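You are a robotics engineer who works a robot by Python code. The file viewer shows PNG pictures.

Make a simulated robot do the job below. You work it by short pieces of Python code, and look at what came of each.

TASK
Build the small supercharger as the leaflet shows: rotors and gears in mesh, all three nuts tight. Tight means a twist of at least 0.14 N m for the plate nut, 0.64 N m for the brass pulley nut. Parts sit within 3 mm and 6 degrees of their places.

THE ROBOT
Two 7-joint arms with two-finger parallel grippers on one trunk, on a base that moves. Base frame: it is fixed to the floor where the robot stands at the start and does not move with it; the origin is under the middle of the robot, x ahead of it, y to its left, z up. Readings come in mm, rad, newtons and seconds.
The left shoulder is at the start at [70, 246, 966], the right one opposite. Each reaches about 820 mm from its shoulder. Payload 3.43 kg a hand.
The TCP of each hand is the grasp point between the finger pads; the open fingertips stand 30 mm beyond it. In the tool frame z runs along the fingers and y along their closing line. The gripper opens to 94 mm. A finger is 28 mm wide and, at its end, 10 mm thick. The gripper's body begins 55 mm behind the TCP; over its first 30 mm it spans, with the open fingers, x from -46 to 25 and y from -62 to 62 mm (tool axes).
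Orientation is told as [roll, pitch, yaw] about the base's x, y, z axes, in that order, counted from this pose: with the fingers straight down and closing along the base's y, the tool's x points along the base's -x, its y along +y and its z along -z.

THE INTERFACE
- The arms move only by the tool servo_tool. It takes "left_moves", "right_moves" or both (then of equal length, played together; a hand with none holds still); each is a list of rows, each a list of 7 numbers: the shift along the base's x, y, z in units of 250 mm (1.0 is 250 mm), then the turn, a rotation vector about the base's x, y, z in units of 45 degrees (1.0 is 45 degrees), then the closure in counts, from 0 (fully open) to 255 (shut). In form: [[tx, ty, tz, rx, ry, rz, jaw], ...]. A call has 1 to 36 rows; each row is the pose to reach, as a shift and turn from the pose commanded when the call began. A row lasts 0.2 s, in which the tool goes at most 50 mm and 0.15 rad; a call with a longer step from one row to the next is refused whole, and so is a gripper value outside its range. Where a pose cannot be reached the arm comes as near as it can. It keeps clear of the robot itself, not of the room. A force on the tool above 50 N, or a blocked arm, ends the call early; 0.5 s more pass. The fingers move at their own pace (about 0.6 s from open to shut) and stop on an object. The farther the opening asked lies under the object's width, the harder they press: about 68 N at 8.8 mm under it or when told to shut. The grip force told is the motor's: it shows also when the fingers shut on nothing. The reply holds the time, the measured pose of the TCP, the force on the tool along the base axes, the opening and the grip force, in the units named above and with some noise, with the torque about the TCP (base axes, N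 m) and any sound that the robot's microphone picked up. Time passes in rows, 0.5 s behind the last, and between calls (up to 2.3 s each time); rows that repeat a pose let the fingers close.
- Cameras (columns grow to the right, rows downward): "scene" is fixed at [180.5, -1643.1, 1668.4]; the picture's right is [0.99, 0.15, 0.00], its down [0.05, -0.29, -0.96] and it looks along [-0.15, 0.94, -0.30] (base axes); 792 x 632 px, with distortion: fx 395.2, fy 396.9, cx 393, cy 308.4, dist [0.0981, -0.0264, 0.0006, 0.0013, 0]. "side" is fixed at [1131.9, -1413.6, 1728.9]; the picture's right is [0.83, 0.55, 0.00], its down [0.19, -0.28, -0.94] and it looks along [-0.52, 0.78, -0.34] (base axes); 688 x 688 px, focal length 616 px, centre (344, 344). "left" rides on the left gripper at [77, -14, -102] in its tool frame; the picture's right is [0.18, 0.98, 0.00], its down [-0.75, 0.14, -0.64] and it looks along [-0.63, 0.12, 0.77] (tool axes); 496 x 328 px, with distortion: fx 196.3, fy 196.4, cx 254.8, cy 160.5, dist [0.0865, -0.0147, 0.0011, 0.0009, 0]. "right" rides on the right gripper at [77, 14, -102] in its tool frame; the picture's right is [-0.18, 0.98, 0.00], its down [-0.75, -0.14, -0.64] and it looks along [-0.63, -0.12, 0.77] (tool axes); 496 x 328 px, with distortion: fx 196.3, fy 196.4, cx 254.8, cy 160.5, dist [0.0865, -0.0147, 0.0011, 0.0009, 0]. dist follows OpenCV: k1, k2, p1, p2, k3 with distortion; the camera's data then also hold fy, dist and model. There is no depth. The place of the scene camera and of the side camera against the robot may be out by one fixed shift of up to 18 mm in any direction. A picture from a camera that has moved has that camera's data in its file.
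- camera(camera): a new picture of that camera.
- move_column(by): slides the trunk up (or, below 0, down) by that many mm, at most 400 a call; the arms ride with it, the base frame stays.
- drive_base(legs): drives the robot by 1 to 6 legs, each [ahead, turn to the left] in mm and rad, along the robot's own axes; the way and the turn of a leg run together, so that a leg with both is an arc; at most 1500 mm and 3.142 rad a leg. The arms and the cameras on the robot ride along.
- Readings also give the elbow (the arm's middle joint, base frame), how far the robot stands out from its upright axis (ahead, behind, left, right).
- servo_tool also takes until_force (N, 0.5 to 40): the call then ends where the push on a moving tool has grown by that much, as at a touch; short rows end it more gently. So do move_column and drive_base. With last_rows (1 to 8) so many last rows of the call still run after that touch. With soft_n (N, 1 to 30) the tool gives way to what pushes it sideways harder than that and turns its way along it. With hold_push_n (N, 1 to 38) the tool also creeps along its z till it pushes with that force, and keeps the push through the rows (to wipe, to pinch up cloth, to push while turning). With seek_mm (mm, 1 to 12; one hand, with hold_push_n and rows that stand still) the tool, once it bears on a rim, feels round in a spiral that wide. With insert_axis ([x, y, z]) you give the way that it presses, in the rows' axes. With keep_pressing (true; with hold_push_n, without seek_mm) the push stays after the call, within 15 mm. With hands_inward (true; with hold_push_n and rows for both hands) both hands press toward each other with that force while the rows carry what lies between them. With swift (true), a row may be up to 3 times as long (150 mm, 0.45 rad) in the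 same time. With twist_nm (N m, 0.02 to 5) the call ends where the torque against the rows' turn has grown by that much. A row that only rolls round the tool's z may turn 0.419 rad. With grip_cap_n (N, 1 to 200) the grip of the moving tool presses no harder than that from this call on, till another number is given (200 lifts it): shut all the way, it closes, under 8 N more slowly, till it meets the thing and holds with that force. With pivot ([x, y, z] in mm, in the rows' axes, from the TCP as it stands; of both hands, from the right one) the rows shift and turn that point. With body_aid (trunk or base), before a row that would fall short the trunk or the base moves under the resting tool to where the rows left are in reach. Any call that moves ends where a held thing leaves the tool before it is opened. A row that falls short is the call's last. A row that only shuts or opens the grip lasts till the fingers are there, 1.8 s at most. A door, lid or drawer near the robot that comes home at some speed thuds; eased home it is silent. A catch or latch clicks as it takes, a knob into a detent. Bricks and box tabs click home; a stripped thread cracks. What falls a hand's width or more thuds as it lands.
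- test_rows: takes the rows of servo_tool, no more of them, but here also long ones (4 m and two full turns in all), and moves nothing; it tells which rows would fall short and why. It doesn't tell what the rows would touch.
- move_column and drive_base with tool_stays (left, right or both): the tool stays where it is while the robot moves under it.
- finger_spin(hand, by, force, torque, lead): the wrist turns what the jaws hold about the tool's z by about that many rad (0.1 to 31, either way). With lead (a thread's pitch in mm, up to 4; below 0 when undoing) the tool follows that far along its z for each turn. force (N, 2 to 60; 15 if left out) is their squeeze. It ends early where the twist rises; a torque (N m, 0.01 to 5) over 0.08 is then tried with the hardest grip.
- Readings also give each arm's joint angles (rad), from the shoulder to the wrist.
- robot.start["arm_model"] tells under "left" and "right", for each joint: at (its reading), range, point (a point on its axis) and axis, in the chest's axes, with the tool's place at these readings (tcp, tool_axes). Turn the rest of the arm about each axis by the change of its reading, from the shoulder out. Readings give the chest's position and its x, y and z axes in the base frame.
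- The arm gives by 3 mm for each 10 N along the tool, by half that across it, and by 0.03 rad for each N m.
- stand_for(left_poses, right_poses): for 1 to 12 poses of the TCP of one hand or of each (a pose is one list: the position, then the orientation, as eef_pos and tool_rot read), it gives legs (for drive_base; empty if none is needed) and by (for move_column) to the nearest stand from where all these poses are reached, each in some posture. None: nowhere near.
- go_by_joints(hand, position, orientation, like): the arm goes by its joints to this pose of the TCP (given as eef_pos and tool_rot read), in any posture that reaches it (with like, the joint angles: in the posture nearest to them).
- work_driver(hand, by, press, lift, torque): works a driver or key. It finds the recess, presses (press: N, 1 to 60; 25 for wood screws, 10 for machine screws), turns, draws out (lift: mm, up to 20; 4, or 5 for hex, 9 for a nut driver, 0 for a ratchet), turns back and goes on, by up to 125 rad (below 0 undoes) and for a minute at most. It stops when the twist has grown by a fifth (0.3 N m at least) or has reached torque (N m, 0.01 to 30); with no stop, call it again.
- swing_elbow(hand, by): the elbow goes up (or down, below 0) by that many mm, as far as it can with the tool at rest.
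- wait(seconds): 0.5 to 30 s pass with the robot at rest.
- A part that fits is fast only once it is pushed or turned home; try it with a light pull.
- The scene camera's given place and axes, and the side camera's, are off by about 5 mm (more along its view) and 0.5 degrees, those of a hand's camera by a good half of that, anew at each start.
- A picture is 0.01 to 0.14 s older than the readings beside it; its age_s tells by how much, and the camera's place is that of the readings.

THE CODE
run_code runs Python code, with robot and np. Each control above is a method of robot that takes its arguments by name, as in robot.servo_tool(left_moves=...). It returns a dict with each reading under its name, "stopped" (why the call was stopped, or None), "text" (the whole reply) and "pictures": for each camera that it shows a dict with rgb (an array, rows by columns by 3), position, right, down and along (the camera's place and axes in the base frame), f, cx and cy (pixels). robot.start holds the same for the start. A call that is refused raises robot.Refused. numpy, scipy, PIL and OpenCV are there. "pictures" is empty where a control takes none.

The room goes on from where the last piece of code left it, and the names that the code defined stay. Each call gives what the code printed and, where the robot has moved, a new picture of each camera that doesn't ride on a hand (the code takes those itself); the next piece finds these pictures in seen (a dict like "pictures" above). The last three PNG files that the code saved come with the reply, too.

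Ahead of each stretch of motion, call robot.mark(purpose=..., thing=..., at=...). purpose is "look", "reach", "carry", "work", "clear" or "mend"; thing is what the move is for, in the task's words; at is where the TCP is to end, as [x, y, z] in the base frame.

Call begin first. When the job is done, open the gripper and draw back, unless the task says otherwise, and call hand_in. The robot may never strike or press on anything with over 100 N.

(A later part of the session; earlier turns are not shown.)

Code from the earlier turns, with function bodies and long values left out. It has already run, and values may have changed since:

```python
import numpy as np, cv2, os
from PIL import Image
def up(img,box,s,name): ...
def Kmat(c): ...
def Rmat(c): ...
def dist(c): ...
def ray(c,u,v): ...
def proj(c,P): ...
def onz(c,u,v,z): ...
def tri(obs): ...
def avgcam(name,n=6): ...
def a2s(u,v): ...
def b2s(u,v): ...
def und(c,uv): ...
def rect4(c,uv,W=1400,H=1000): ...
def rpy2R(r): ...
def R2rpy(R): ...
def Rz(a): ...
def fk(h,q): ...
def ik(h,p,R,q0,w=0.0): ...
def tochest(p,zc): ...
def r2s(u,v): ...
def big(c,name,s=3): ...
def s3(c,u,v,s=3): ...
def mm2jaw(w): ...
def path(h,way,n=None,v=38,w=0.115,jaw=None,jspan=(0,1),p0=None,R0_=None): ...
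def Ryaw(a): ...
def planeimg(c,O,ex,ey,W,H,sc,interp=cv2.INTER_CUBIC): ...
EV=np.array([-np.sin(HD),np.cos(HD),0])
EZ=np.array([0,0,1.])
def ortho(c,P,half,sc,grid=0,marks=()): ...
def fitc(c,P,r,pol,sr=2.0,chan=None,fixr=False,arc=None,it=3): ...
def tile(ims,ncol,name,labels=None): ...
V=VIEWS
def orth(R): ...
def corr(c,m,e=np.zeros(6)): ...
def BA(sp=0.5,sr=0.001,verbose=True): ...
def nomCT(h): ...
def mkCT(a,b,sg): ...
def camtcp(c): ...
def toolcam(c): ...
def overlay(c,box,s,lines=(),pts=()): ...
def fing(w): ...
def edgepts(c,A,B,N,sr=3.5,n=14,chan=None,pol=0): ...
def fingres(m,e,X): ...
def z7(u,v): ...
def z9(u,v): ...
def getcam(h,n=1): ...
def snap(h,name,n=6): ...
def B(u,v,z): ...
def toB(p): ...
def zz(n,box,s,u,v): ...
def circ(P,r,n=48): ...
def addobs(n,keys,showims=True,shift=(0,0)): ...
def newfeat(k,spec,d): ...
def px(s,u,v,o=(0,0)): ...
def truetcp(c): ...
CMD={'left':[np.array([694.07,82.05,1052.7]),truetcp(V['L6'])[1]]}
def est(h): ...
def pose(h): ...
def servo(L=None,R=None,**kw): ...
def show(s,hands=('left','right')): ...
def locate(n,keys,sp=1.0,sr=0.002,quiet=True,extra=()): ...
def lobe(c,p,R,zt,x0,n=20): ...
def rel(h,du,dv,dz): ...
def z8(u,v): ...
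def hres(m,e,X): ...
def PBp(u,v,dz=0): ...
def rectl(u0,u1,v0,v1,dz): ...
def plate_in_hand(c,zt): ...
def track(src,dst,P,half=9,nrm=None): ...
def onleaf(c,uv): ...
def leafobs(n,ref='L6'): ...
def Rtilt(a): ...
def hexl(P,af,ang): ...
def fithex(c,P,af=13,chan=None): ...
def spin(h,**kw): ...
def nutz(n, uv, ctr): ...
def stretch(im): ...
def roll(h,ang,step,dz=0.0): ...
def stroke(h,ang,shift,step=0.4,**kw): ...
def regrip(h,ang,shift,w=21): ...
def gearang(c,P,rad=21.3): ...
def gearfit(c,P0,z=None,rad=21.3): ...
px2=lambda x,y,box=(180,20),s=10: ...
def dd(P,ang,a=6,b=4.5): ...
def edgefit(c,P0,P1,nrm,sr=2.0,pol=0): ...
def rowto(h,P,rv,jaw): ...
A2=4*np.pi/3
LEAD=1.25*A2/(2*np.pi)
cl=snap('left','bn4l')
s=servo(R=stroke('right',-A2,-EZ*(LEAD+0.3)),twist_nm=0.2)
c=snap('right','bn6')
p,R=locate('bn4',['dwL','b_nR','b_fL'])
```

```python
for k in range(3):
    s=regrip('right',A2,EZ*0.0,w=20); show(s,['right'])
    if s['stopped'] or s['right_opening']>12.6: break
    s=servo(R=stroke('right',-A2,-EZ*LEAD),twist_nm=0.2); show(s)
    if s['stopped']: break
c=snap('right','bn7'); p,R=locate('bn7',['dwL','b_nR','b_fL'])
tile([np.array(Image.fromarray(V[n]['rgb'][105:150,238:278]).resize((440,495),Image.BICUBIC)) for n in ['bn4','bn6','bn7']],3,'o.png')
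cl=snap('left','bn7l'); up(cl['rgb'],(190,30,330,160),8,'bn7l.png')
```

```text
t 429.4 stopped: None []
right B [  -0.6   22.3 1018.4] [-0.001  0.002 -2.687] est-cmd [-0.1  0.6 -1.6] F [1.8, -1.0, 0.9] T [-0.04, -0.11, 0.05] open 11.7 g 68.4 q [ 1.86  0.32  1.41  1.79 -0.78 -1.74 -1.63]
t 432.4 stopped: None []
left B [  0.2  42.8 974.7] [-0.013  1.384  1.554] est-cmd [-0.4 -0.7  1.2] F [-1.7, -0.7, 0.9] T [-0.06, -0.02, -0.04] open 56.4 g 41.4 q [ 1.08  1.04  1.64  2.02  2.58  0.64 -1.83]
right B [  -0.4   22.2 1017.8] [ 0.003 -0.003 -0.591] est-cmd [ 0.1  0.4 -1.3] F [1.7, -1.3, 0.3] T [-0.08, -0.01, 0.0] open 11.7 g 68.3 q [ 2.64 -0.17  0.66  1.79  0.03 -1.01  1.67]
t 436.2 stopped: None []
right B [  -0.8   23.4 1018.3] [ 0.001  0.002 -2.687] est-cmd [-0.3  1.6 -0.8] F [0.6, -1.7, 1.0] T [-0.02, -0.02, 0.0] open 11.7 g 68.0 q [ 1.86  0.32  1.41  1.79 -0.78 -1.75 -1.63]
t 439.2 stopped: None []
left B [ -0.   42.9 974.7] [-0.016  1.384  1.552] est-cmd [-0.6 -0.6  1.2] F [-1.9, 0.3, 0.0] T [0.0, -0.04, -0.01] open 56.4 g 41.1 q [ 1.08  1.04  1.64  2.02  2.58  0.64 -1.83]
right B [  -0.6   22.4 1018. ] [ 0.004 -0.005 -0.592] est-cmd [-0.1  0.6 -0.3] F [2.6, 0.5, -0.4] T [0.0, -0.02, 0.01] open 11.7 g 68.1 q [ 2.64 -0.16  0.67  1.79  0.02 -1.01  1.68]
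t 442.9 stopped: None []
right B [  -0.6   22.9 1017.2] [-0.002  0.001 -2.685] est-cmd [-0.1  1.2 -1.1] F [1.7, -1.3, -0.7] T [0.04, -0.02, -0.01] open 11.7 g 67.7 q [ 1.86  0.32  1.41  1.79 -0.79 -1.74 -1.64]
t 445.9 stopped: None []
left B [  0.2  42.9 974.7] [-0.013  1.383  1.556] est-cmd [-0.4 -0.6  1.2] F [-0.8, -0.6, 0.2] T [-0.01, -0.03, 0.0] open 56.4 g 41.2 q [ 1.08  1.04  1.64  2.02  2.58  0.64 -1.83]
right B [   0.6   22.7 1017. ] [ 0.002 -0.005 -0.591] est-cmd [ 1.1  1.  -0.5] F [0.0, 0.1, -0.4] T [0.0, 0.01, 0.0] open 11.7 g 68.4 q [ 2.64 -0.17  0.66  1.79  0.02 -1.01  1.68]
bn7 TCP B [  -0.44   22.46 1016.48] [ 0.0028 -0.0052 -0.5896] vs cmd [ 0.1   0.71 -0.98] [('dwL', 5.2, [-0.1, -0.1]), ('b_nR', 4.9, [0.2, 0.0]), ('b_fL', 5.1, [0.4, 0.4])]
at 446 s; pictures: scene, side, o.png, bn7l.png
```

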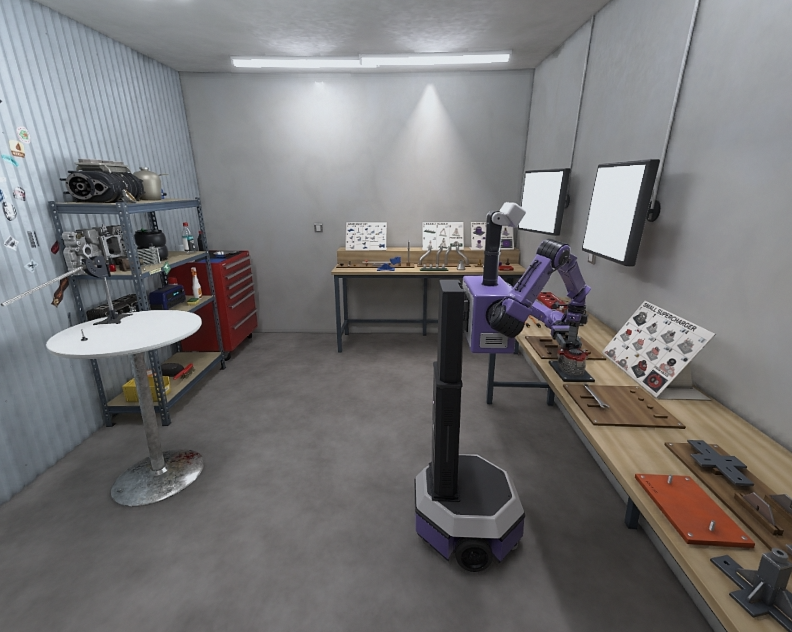

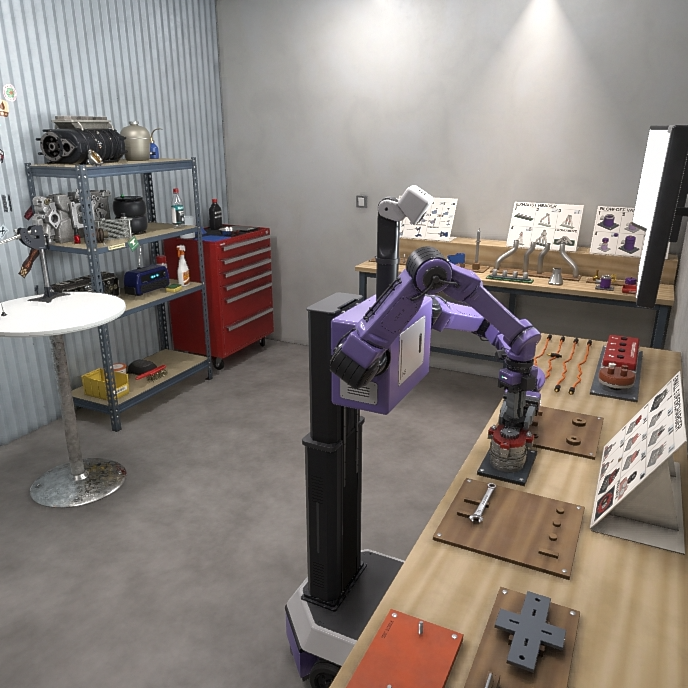

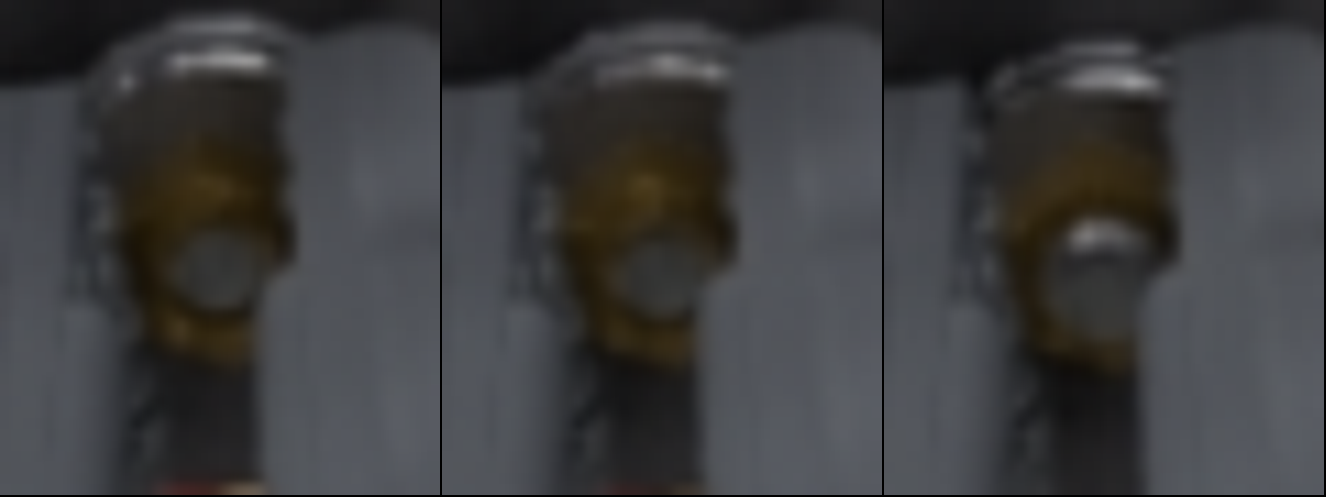

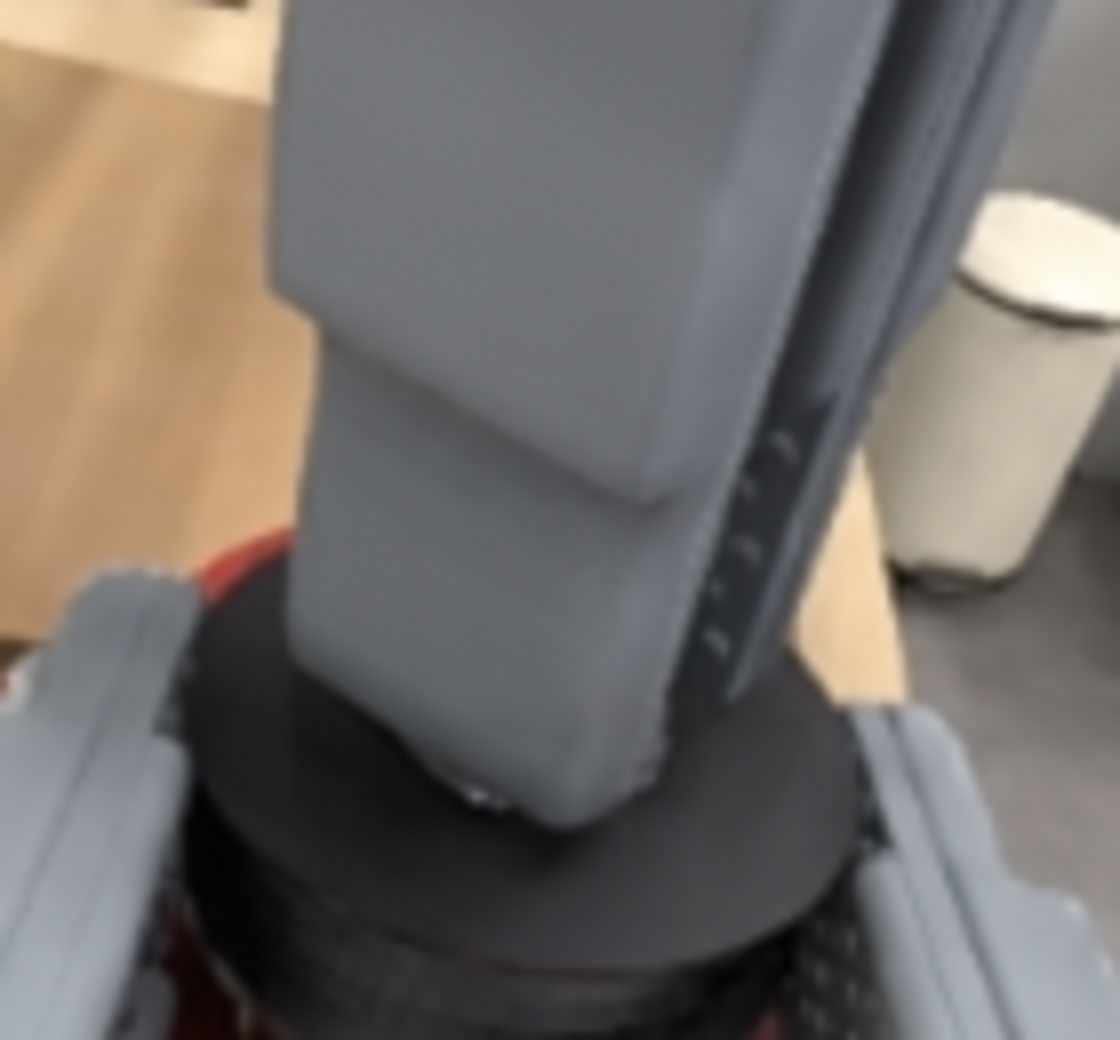

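```python
for k in range(2):
    s=regrip('right',A2,EZ*0.0,w=20); show(s,['right'])
    if s['stopped'] or s['right_opening']>12.6: break
    s=servo(R=stroke('right',-A2,-EZ*LEAD,step=0.28),twist_nm=0.2); show(s)
    if s['stopped'] or abs(s['right_ft_torque'][2])>0.12 or s['right_wrist_force'][2]>3: break
c=snap('right','bn8'); up(c['rgb'],(150,0,360,190),6,'bn8.png')
cl=snap('left','bn8l'); up(cl['rgb'],(190,30,330,160),8,'bn8l.png')
```

```text
t 449.4 stopped: None []
right B [  -0.3   22.3 1017.4] [-0.    -0.002 -2.689] est-cmd [ 0.3  0.5 -0. ] F [-0.3, -0.9, 0.3] T [0.0, -0.01, 0.0] open 11.7 g 68.0 q [ 1.85  0.33  1.42  1.79 -0.78 -1.75 -1.63]
t 453.1 stopped: stopped in row 16 (right hand): the torque grew by the amount asked; the commanded pose is now the measured one ['stopped in row 16 (right hand): the torque grew by the amount asked; the commanded pose is now the measured one']
left B [  0.7  43.5 973.9] [-0.025  1.384  1.539] est-cmd [0.1 0.  0.4] F [-1.5, 1.2, 1.1] T [0.0, 0.02, 0.06] open 56.4 g 40.9 q [ 1.09  1.04  1.64  2.02  2.57  0.65 -1.83]
right B [   0.    22.5 1015.9] [ 0.005 -0.003 -0.361] est-cmd [0. 0. 0.] F [0.0, 0.1, 0.7] T [0.06, -0.02, -0.15] open 11.7 g 67.8 q [ 2.6  -0.11  0.7   1.79 -0.07 -1.02  1.52]
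at 453 s; pictures: scene, side, bn8.png, bn8l.png
```

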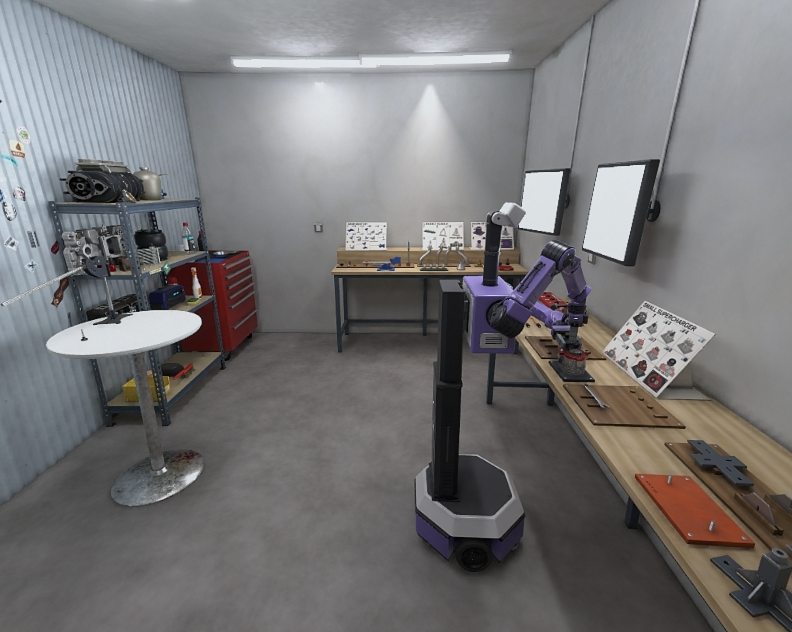

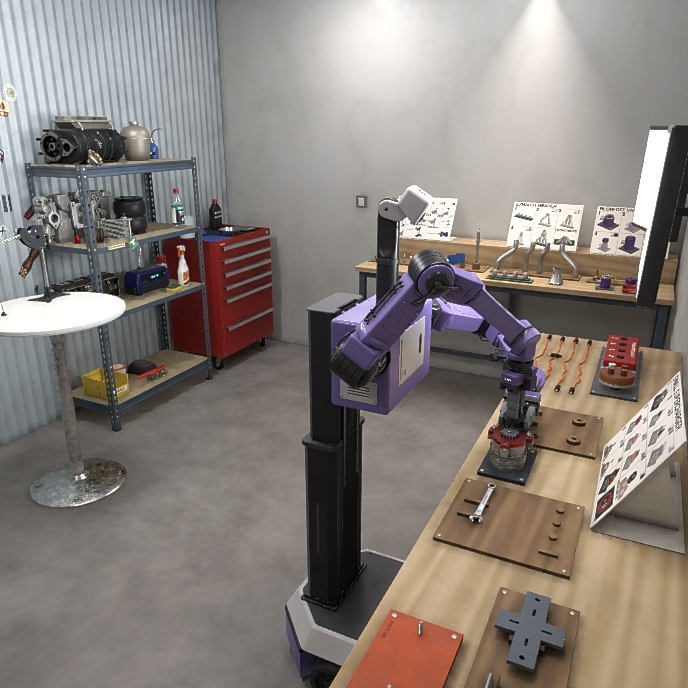

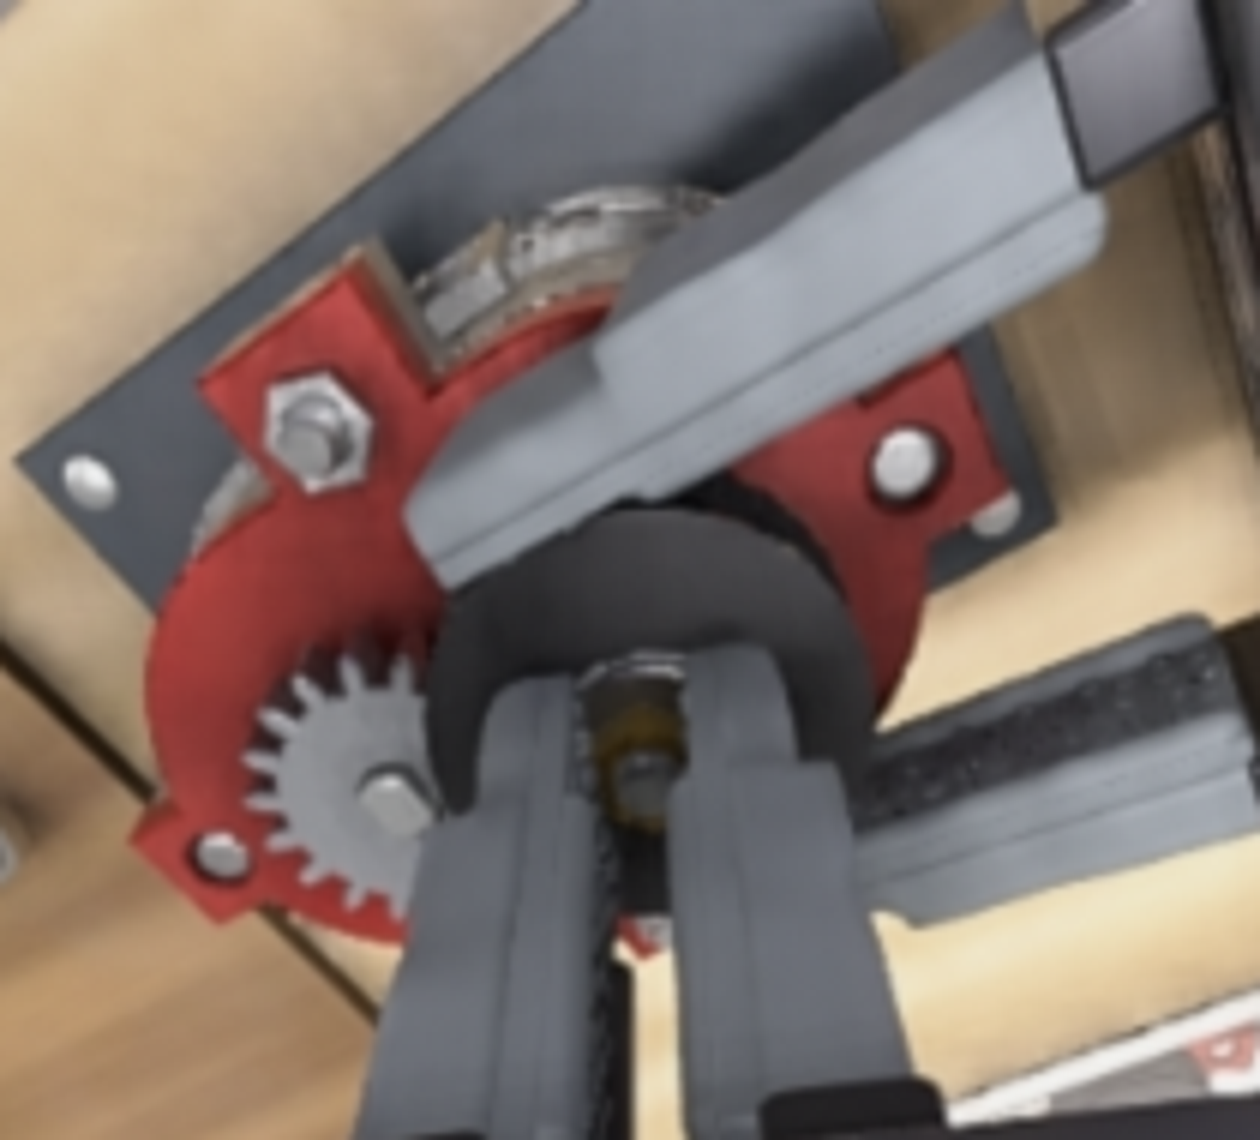

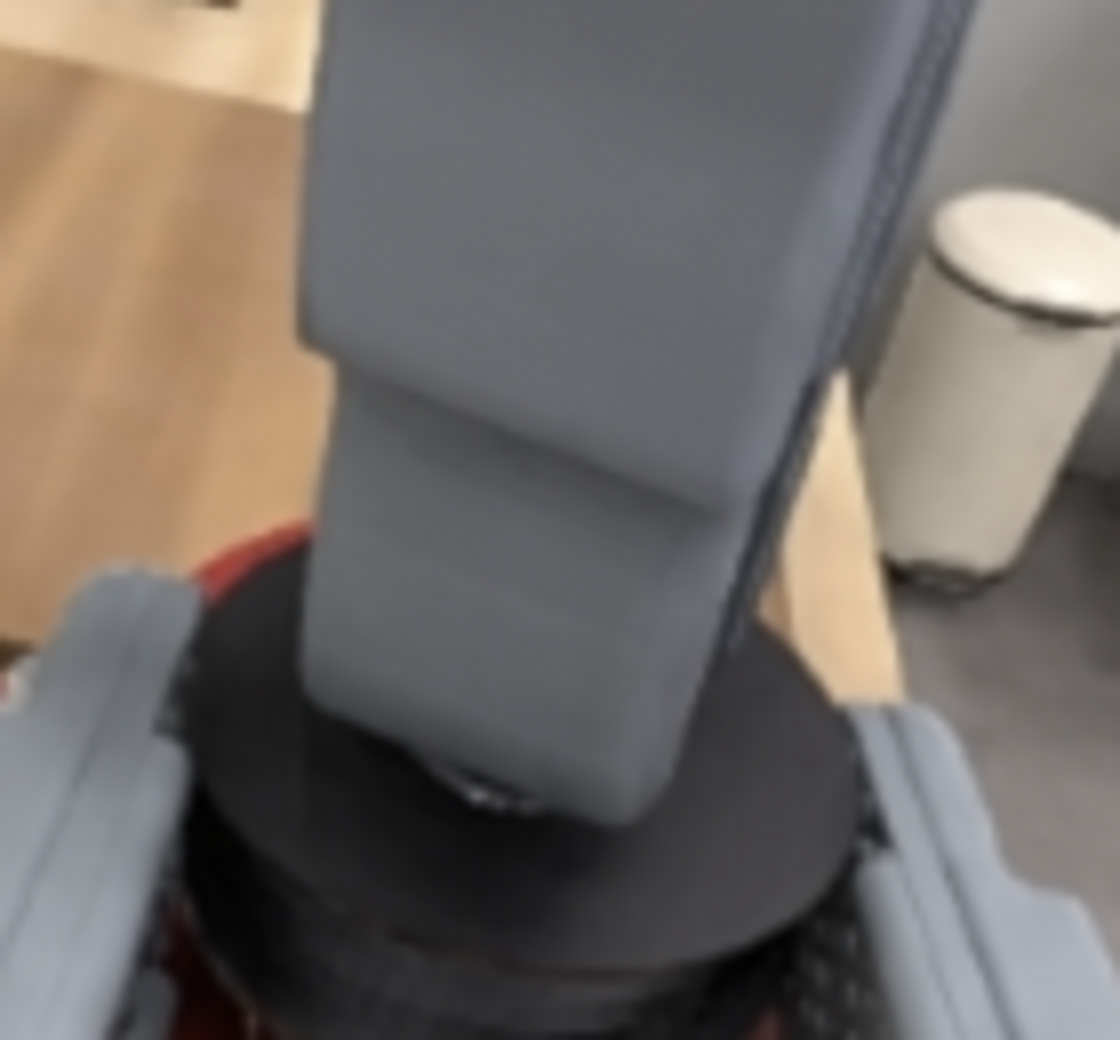

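```python
s=regrip('right',2*np.pi/3-0.05,EZ*0.0,w=20); show(s)
rows=stroke('right',-0.22,-EZ*0.04,step=0.06); rows+= [rows[-1]]*2
s=servo(R=rows); show(s)
print(s['text'])
cl=snap('left','bn9l'); up(cl['rgb'],(220,80,300,150),14,'bn9l.png')
```

```text
t 456.0 stopped: None []
left B [  0.9  43.6 973.9] [-0.022  1.383  1.539] est-cmd [0.3 0.1 0.4] F [1.1, 0.7, 1.0] T [0.01, 0.05, 0.03] open 56.4 g 40.8 q [ 1.09  1.04  1.64  2.01  2.57  0.65 -1.83]
right B [  -0.    22.7 1016.5] [-0.003 -0.007  1.695] est-cmd [-0.1  0.2  0.5] F [-2.0, -0.3, 0.4] T [0.06, 0.03, 0.06] open 11.7 g 68.6 q [ 2.21  0.21  1.07  1.8  -0.6  -1.36 -0.02]
t 457.5 stopped: None []
left B [  0.6  43.6 974.5] [-0.024  1.385  1.528] est-cmd [-0.   0.1  1. ] F [2.3, 0.0, 0.4] T [-0.01, -0.02, -0.2] open 56.4 g 41.2 q [ 1.09  1.04  1.64  2.01  2.57  0.67 -1.84]
right B [  -1.    22.7 1016.4] [-0.005 -0.006  1.485] est-cmd [-1.   0.2  0.5] F [-1.6, -0.4, 0.6] T [0.0, -0.01, 0.3] open 11.7 g 68.4 q [ 2.26  0.18  1.02  1.8  -0.56 -1.31  0.15]
t: 457.5
left_eef_pos: [691.0, 104.1, 974.4]
left_tool_rot: [-0.024, 1.385, 1.653]
left_wrist_force: [2.3, 0.0, 0.4]
left_mean force: [2.43, 0.35, 0.23]
left_ft_torque: [-0.01, -0.02, -0.2]
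left_opening: 56.4
left_gripper_force: 41.2
left_joint angles: [1.087, 1.038, 1.642, 2.009, 2.571, 0.667, -1.838]
left_elbow: [442.0, 525.2, 1089.4]
right_eef_pos: [693.3, 83.0, 1016.7]
right_tool_rot: [-0.003, -0.005, 1.61]
right_wrist_force: [-1.6, -0.4, 0.6]
right_mean force: [-1.44, 0.07, 0.82]
right_ft_torque: [0.0, -0.01, 0.3]
right_opening: 11.7
right_gripper_force: 68.4
right_joint angles: [2.262, 0.182, 1.019, 1.799, -0.564, -1.306, 0.147]
right_elbow: [613.3, -216.3, 1338.4]
right joints allow a turn about the tool's z of: [2.793, -4.189]
trunk travel left (down, up): [-745.0, 95.0]
robot x, y, heading: [282.4, 15.1, 0.124]
stands out: [473.0, 272.0, 548.0, 338.0]
chest position: [278.7, 16.1, 1166.6]
chest axes: [[0.9925, 0.1224, -0.0002], [-0.1224, 0.9925, -0.0002], [0.0001, 0.0002, 1.0]]
at 458 s; pictures: scene, side, bn9l.png
```

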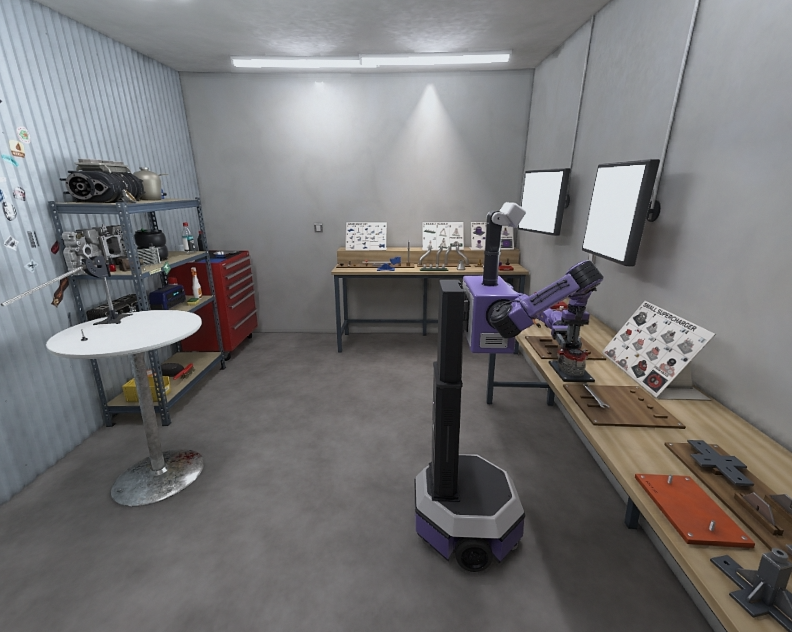

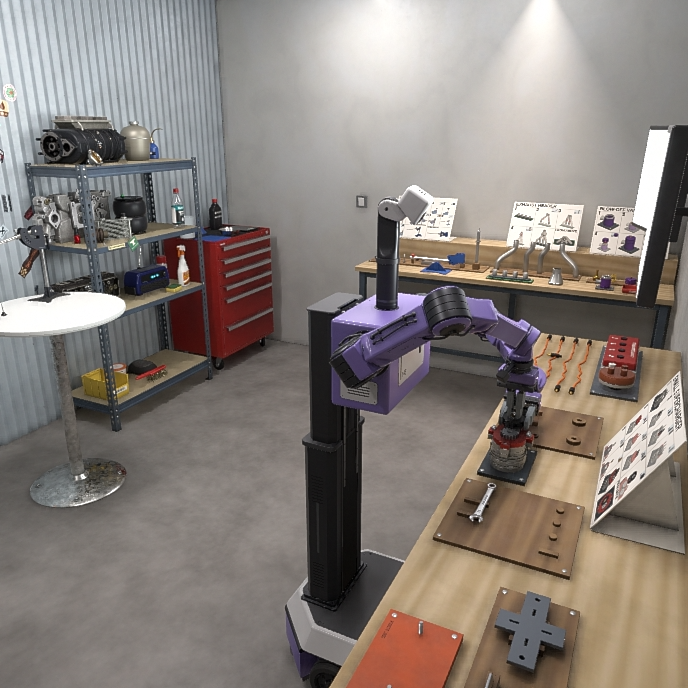

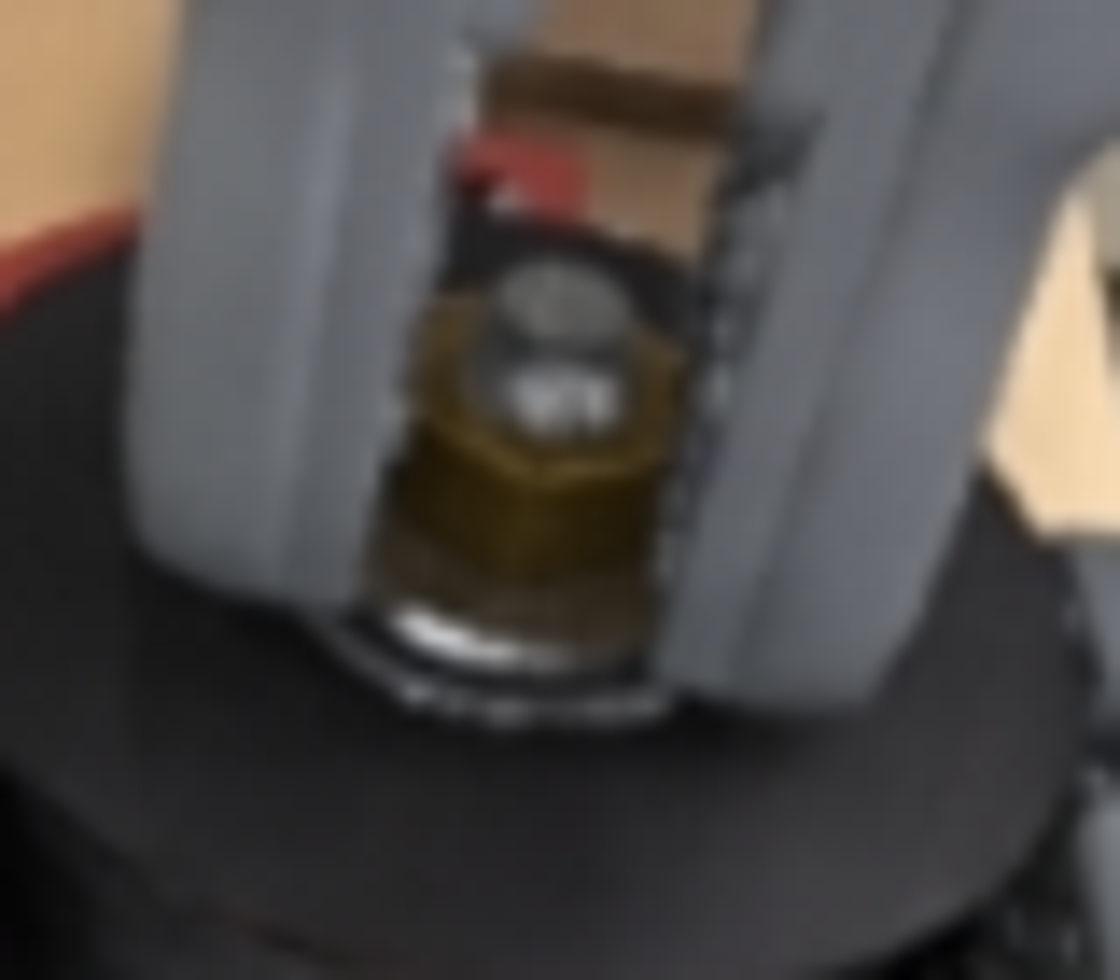

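```python
T=0.30; k=1.6
for it in range(4):
    d=float(np.clip((0.80-T)/k,0.04,0.26))
    rows=stroke('right',-d,-EZ*1.25*d/(2*np.pi),step=0.06)
    s=servo(R=rows); show(s)
    T1=s['right_ft_torque'][2]; k=float(np.clip((T1-T)/d,1.0,3.0)); T=T1
    if T>0.75 or s['stopped'] or s['right_opening']>12.6: break
print(s['text'])
cl=snap('left','bn10l'); up(cl['rgb'],(220,80,300,150),14,'bn10l.png')
c=snap('right','bn10'); up(c['rgb'],(150,0,360,190),6,'bn10.png')
```

```text
t 459.2 stopped: None []
left B [  0.6  43.8 974.4] [-0.034  1.384  1.509] est-cmd [0.  0.3 0.9] F [1.6, 0.5, 0.3] T [0.02, -0.03, -0.57] open 56.4 g 41.3 q [ 1.09  1.03  1.64  2.    2.57  0.68 -1.84]
right B [  -0.    22.5 1016.6] [-0.003 -0.004  1.235] est-cmd [-0.1  0.   0.7] F [-0.8, -0.9, 0.8] T [-0.01, 0.09, 0.61] open 12.8 g 67.6 q [ 2.31  0.15  0.98  1.8  -0.52 -1.26  0.35]
t: 459.2
left_eef_pos: [691.0, 104.1, 974.4]
left_tool_rot: [-0.03, 1.384, 1.639]
left_wrist_force: [1.6, 0.5, 0.3]
left_ft_torque: [0.02, -0.03, -0.57]
left_opening: 56.4
left_gripper_force: 41.3
left_joint angles: [1.089, 1.035, 1.642, 2.004, 2.567, 0.681, -1.843]
left_elbow: [443.8, 518.8, 1087.7]
right_eef_pos: [694.9, 83.0, 1017.1]
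right_tool_rot: [-0.002, -0.005, 1.359]
right_wrist_force: [-0.8, -0.9, 0.8]
right_ft_torque: [-0.01, 0.09, 0.61]
right_opening: 12.8
right_gripper_force: 67.6
right_joint angles: [2.307, 0.15, 0.976, 1.798, -0.518, -1.264, 0.349]
right_elbow: [609.0, -209.7, 1346.8]
right joints allow a turn about the tool's z of: [2.443, -4.363]
trunk travel left (down, up): [-745.0, 95.0]
robot x, y, heading: [282.4, 15.1, 0.124]
stands out: [475.0, 272.0, 548.0, 331.0]
chest position: [279.0, 16.2, 1166.6]
chest axes: [[0.9925, 0.1224, -0.0004], [-0.1224, 0.9925, -0.0002], [0.0004, 0.0002, 1.0]]
at 459 s; pictures: scene, side, bn10l.png, bn10.png
```

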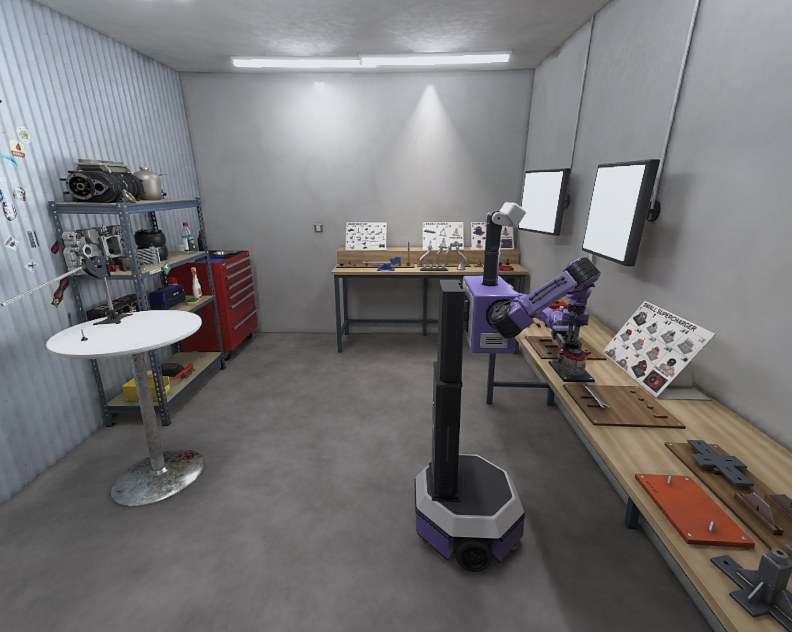

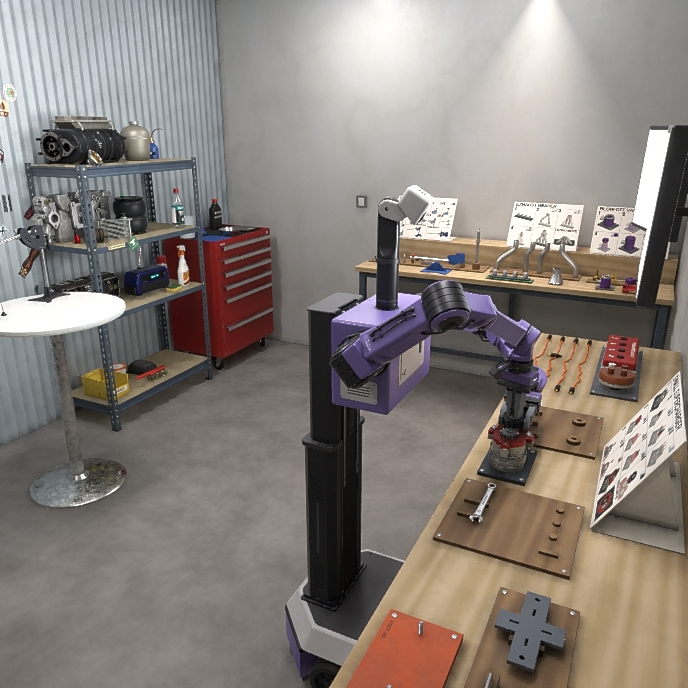

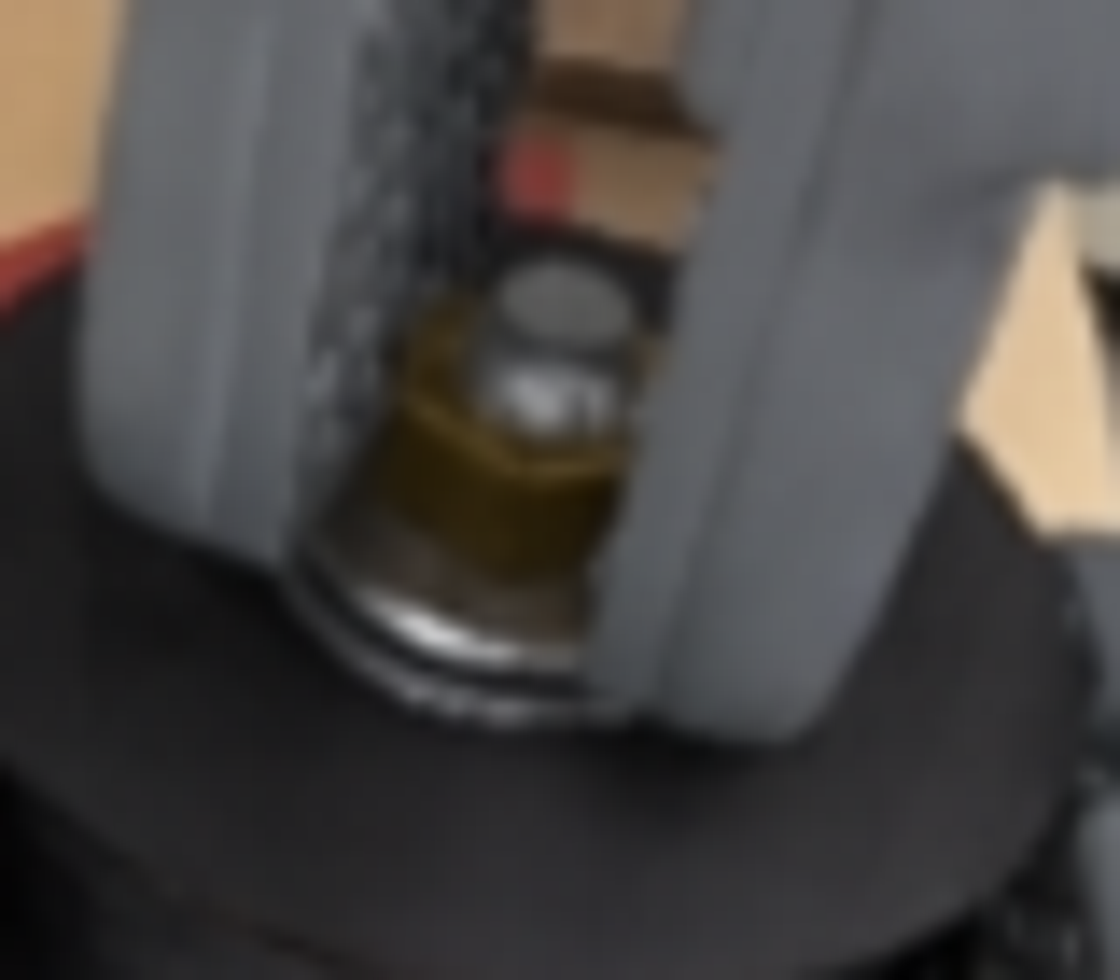

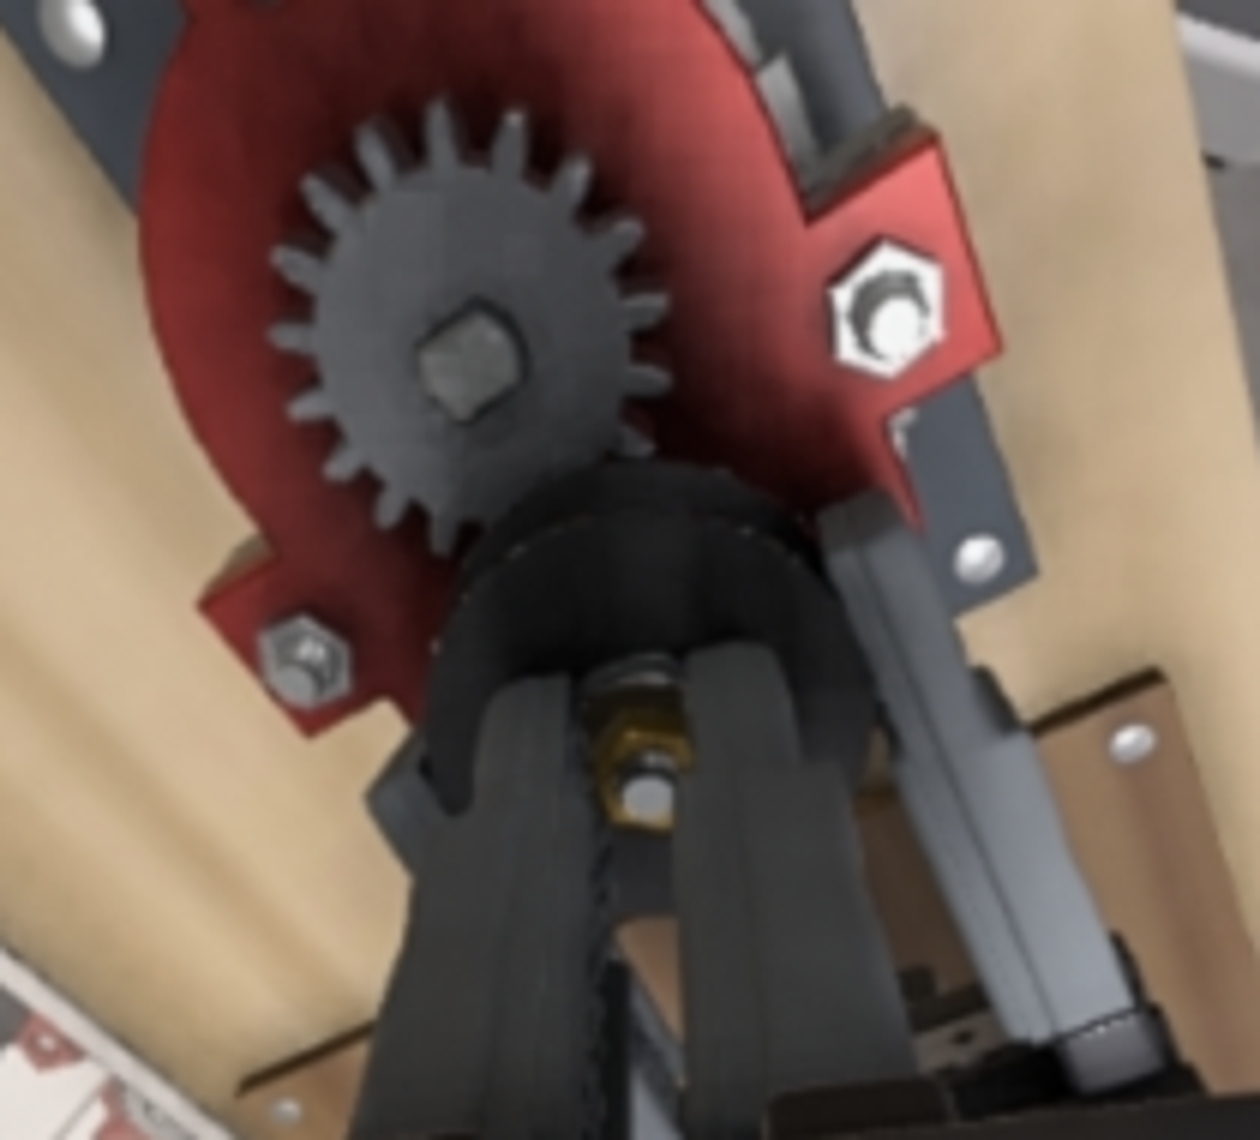

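```python
s=servo(R=stroke('right',-0.09,-EZ*0.0,step=0.06)); show(s)
cl=snap('left','bn11l'); up(cl['rgb'],(220,80,300,150),14,'bn11l.png')
```

```text
t 460.2 stopped: None []
left B [  0.5  43.9 974.4] [-0.034  1.384  1.51 ] est-cmd [-0.1  0.4  0.9] F [2.0, 0.3, -0.2] T [0.03, -0.02, -0.48] open 56.4 g 40.9 q [ 1.09  1.03  1.64  2.    2.57  0.68 -1.84]
right B [  -0.5   23.1 1016.2] [-0.003 -0.002  1.143] est-cmd [-0.5  0.6  0.4] F [-1.3, 0.7, 1.1] T [-0.03, -0.01, 0.54] open 12.9 g 67.9 q [ 2.33  0.13  0.96  1.79 -0.49 -1.25  0.42]
at 460 s; pictures: scene, side, bn11l.png
```

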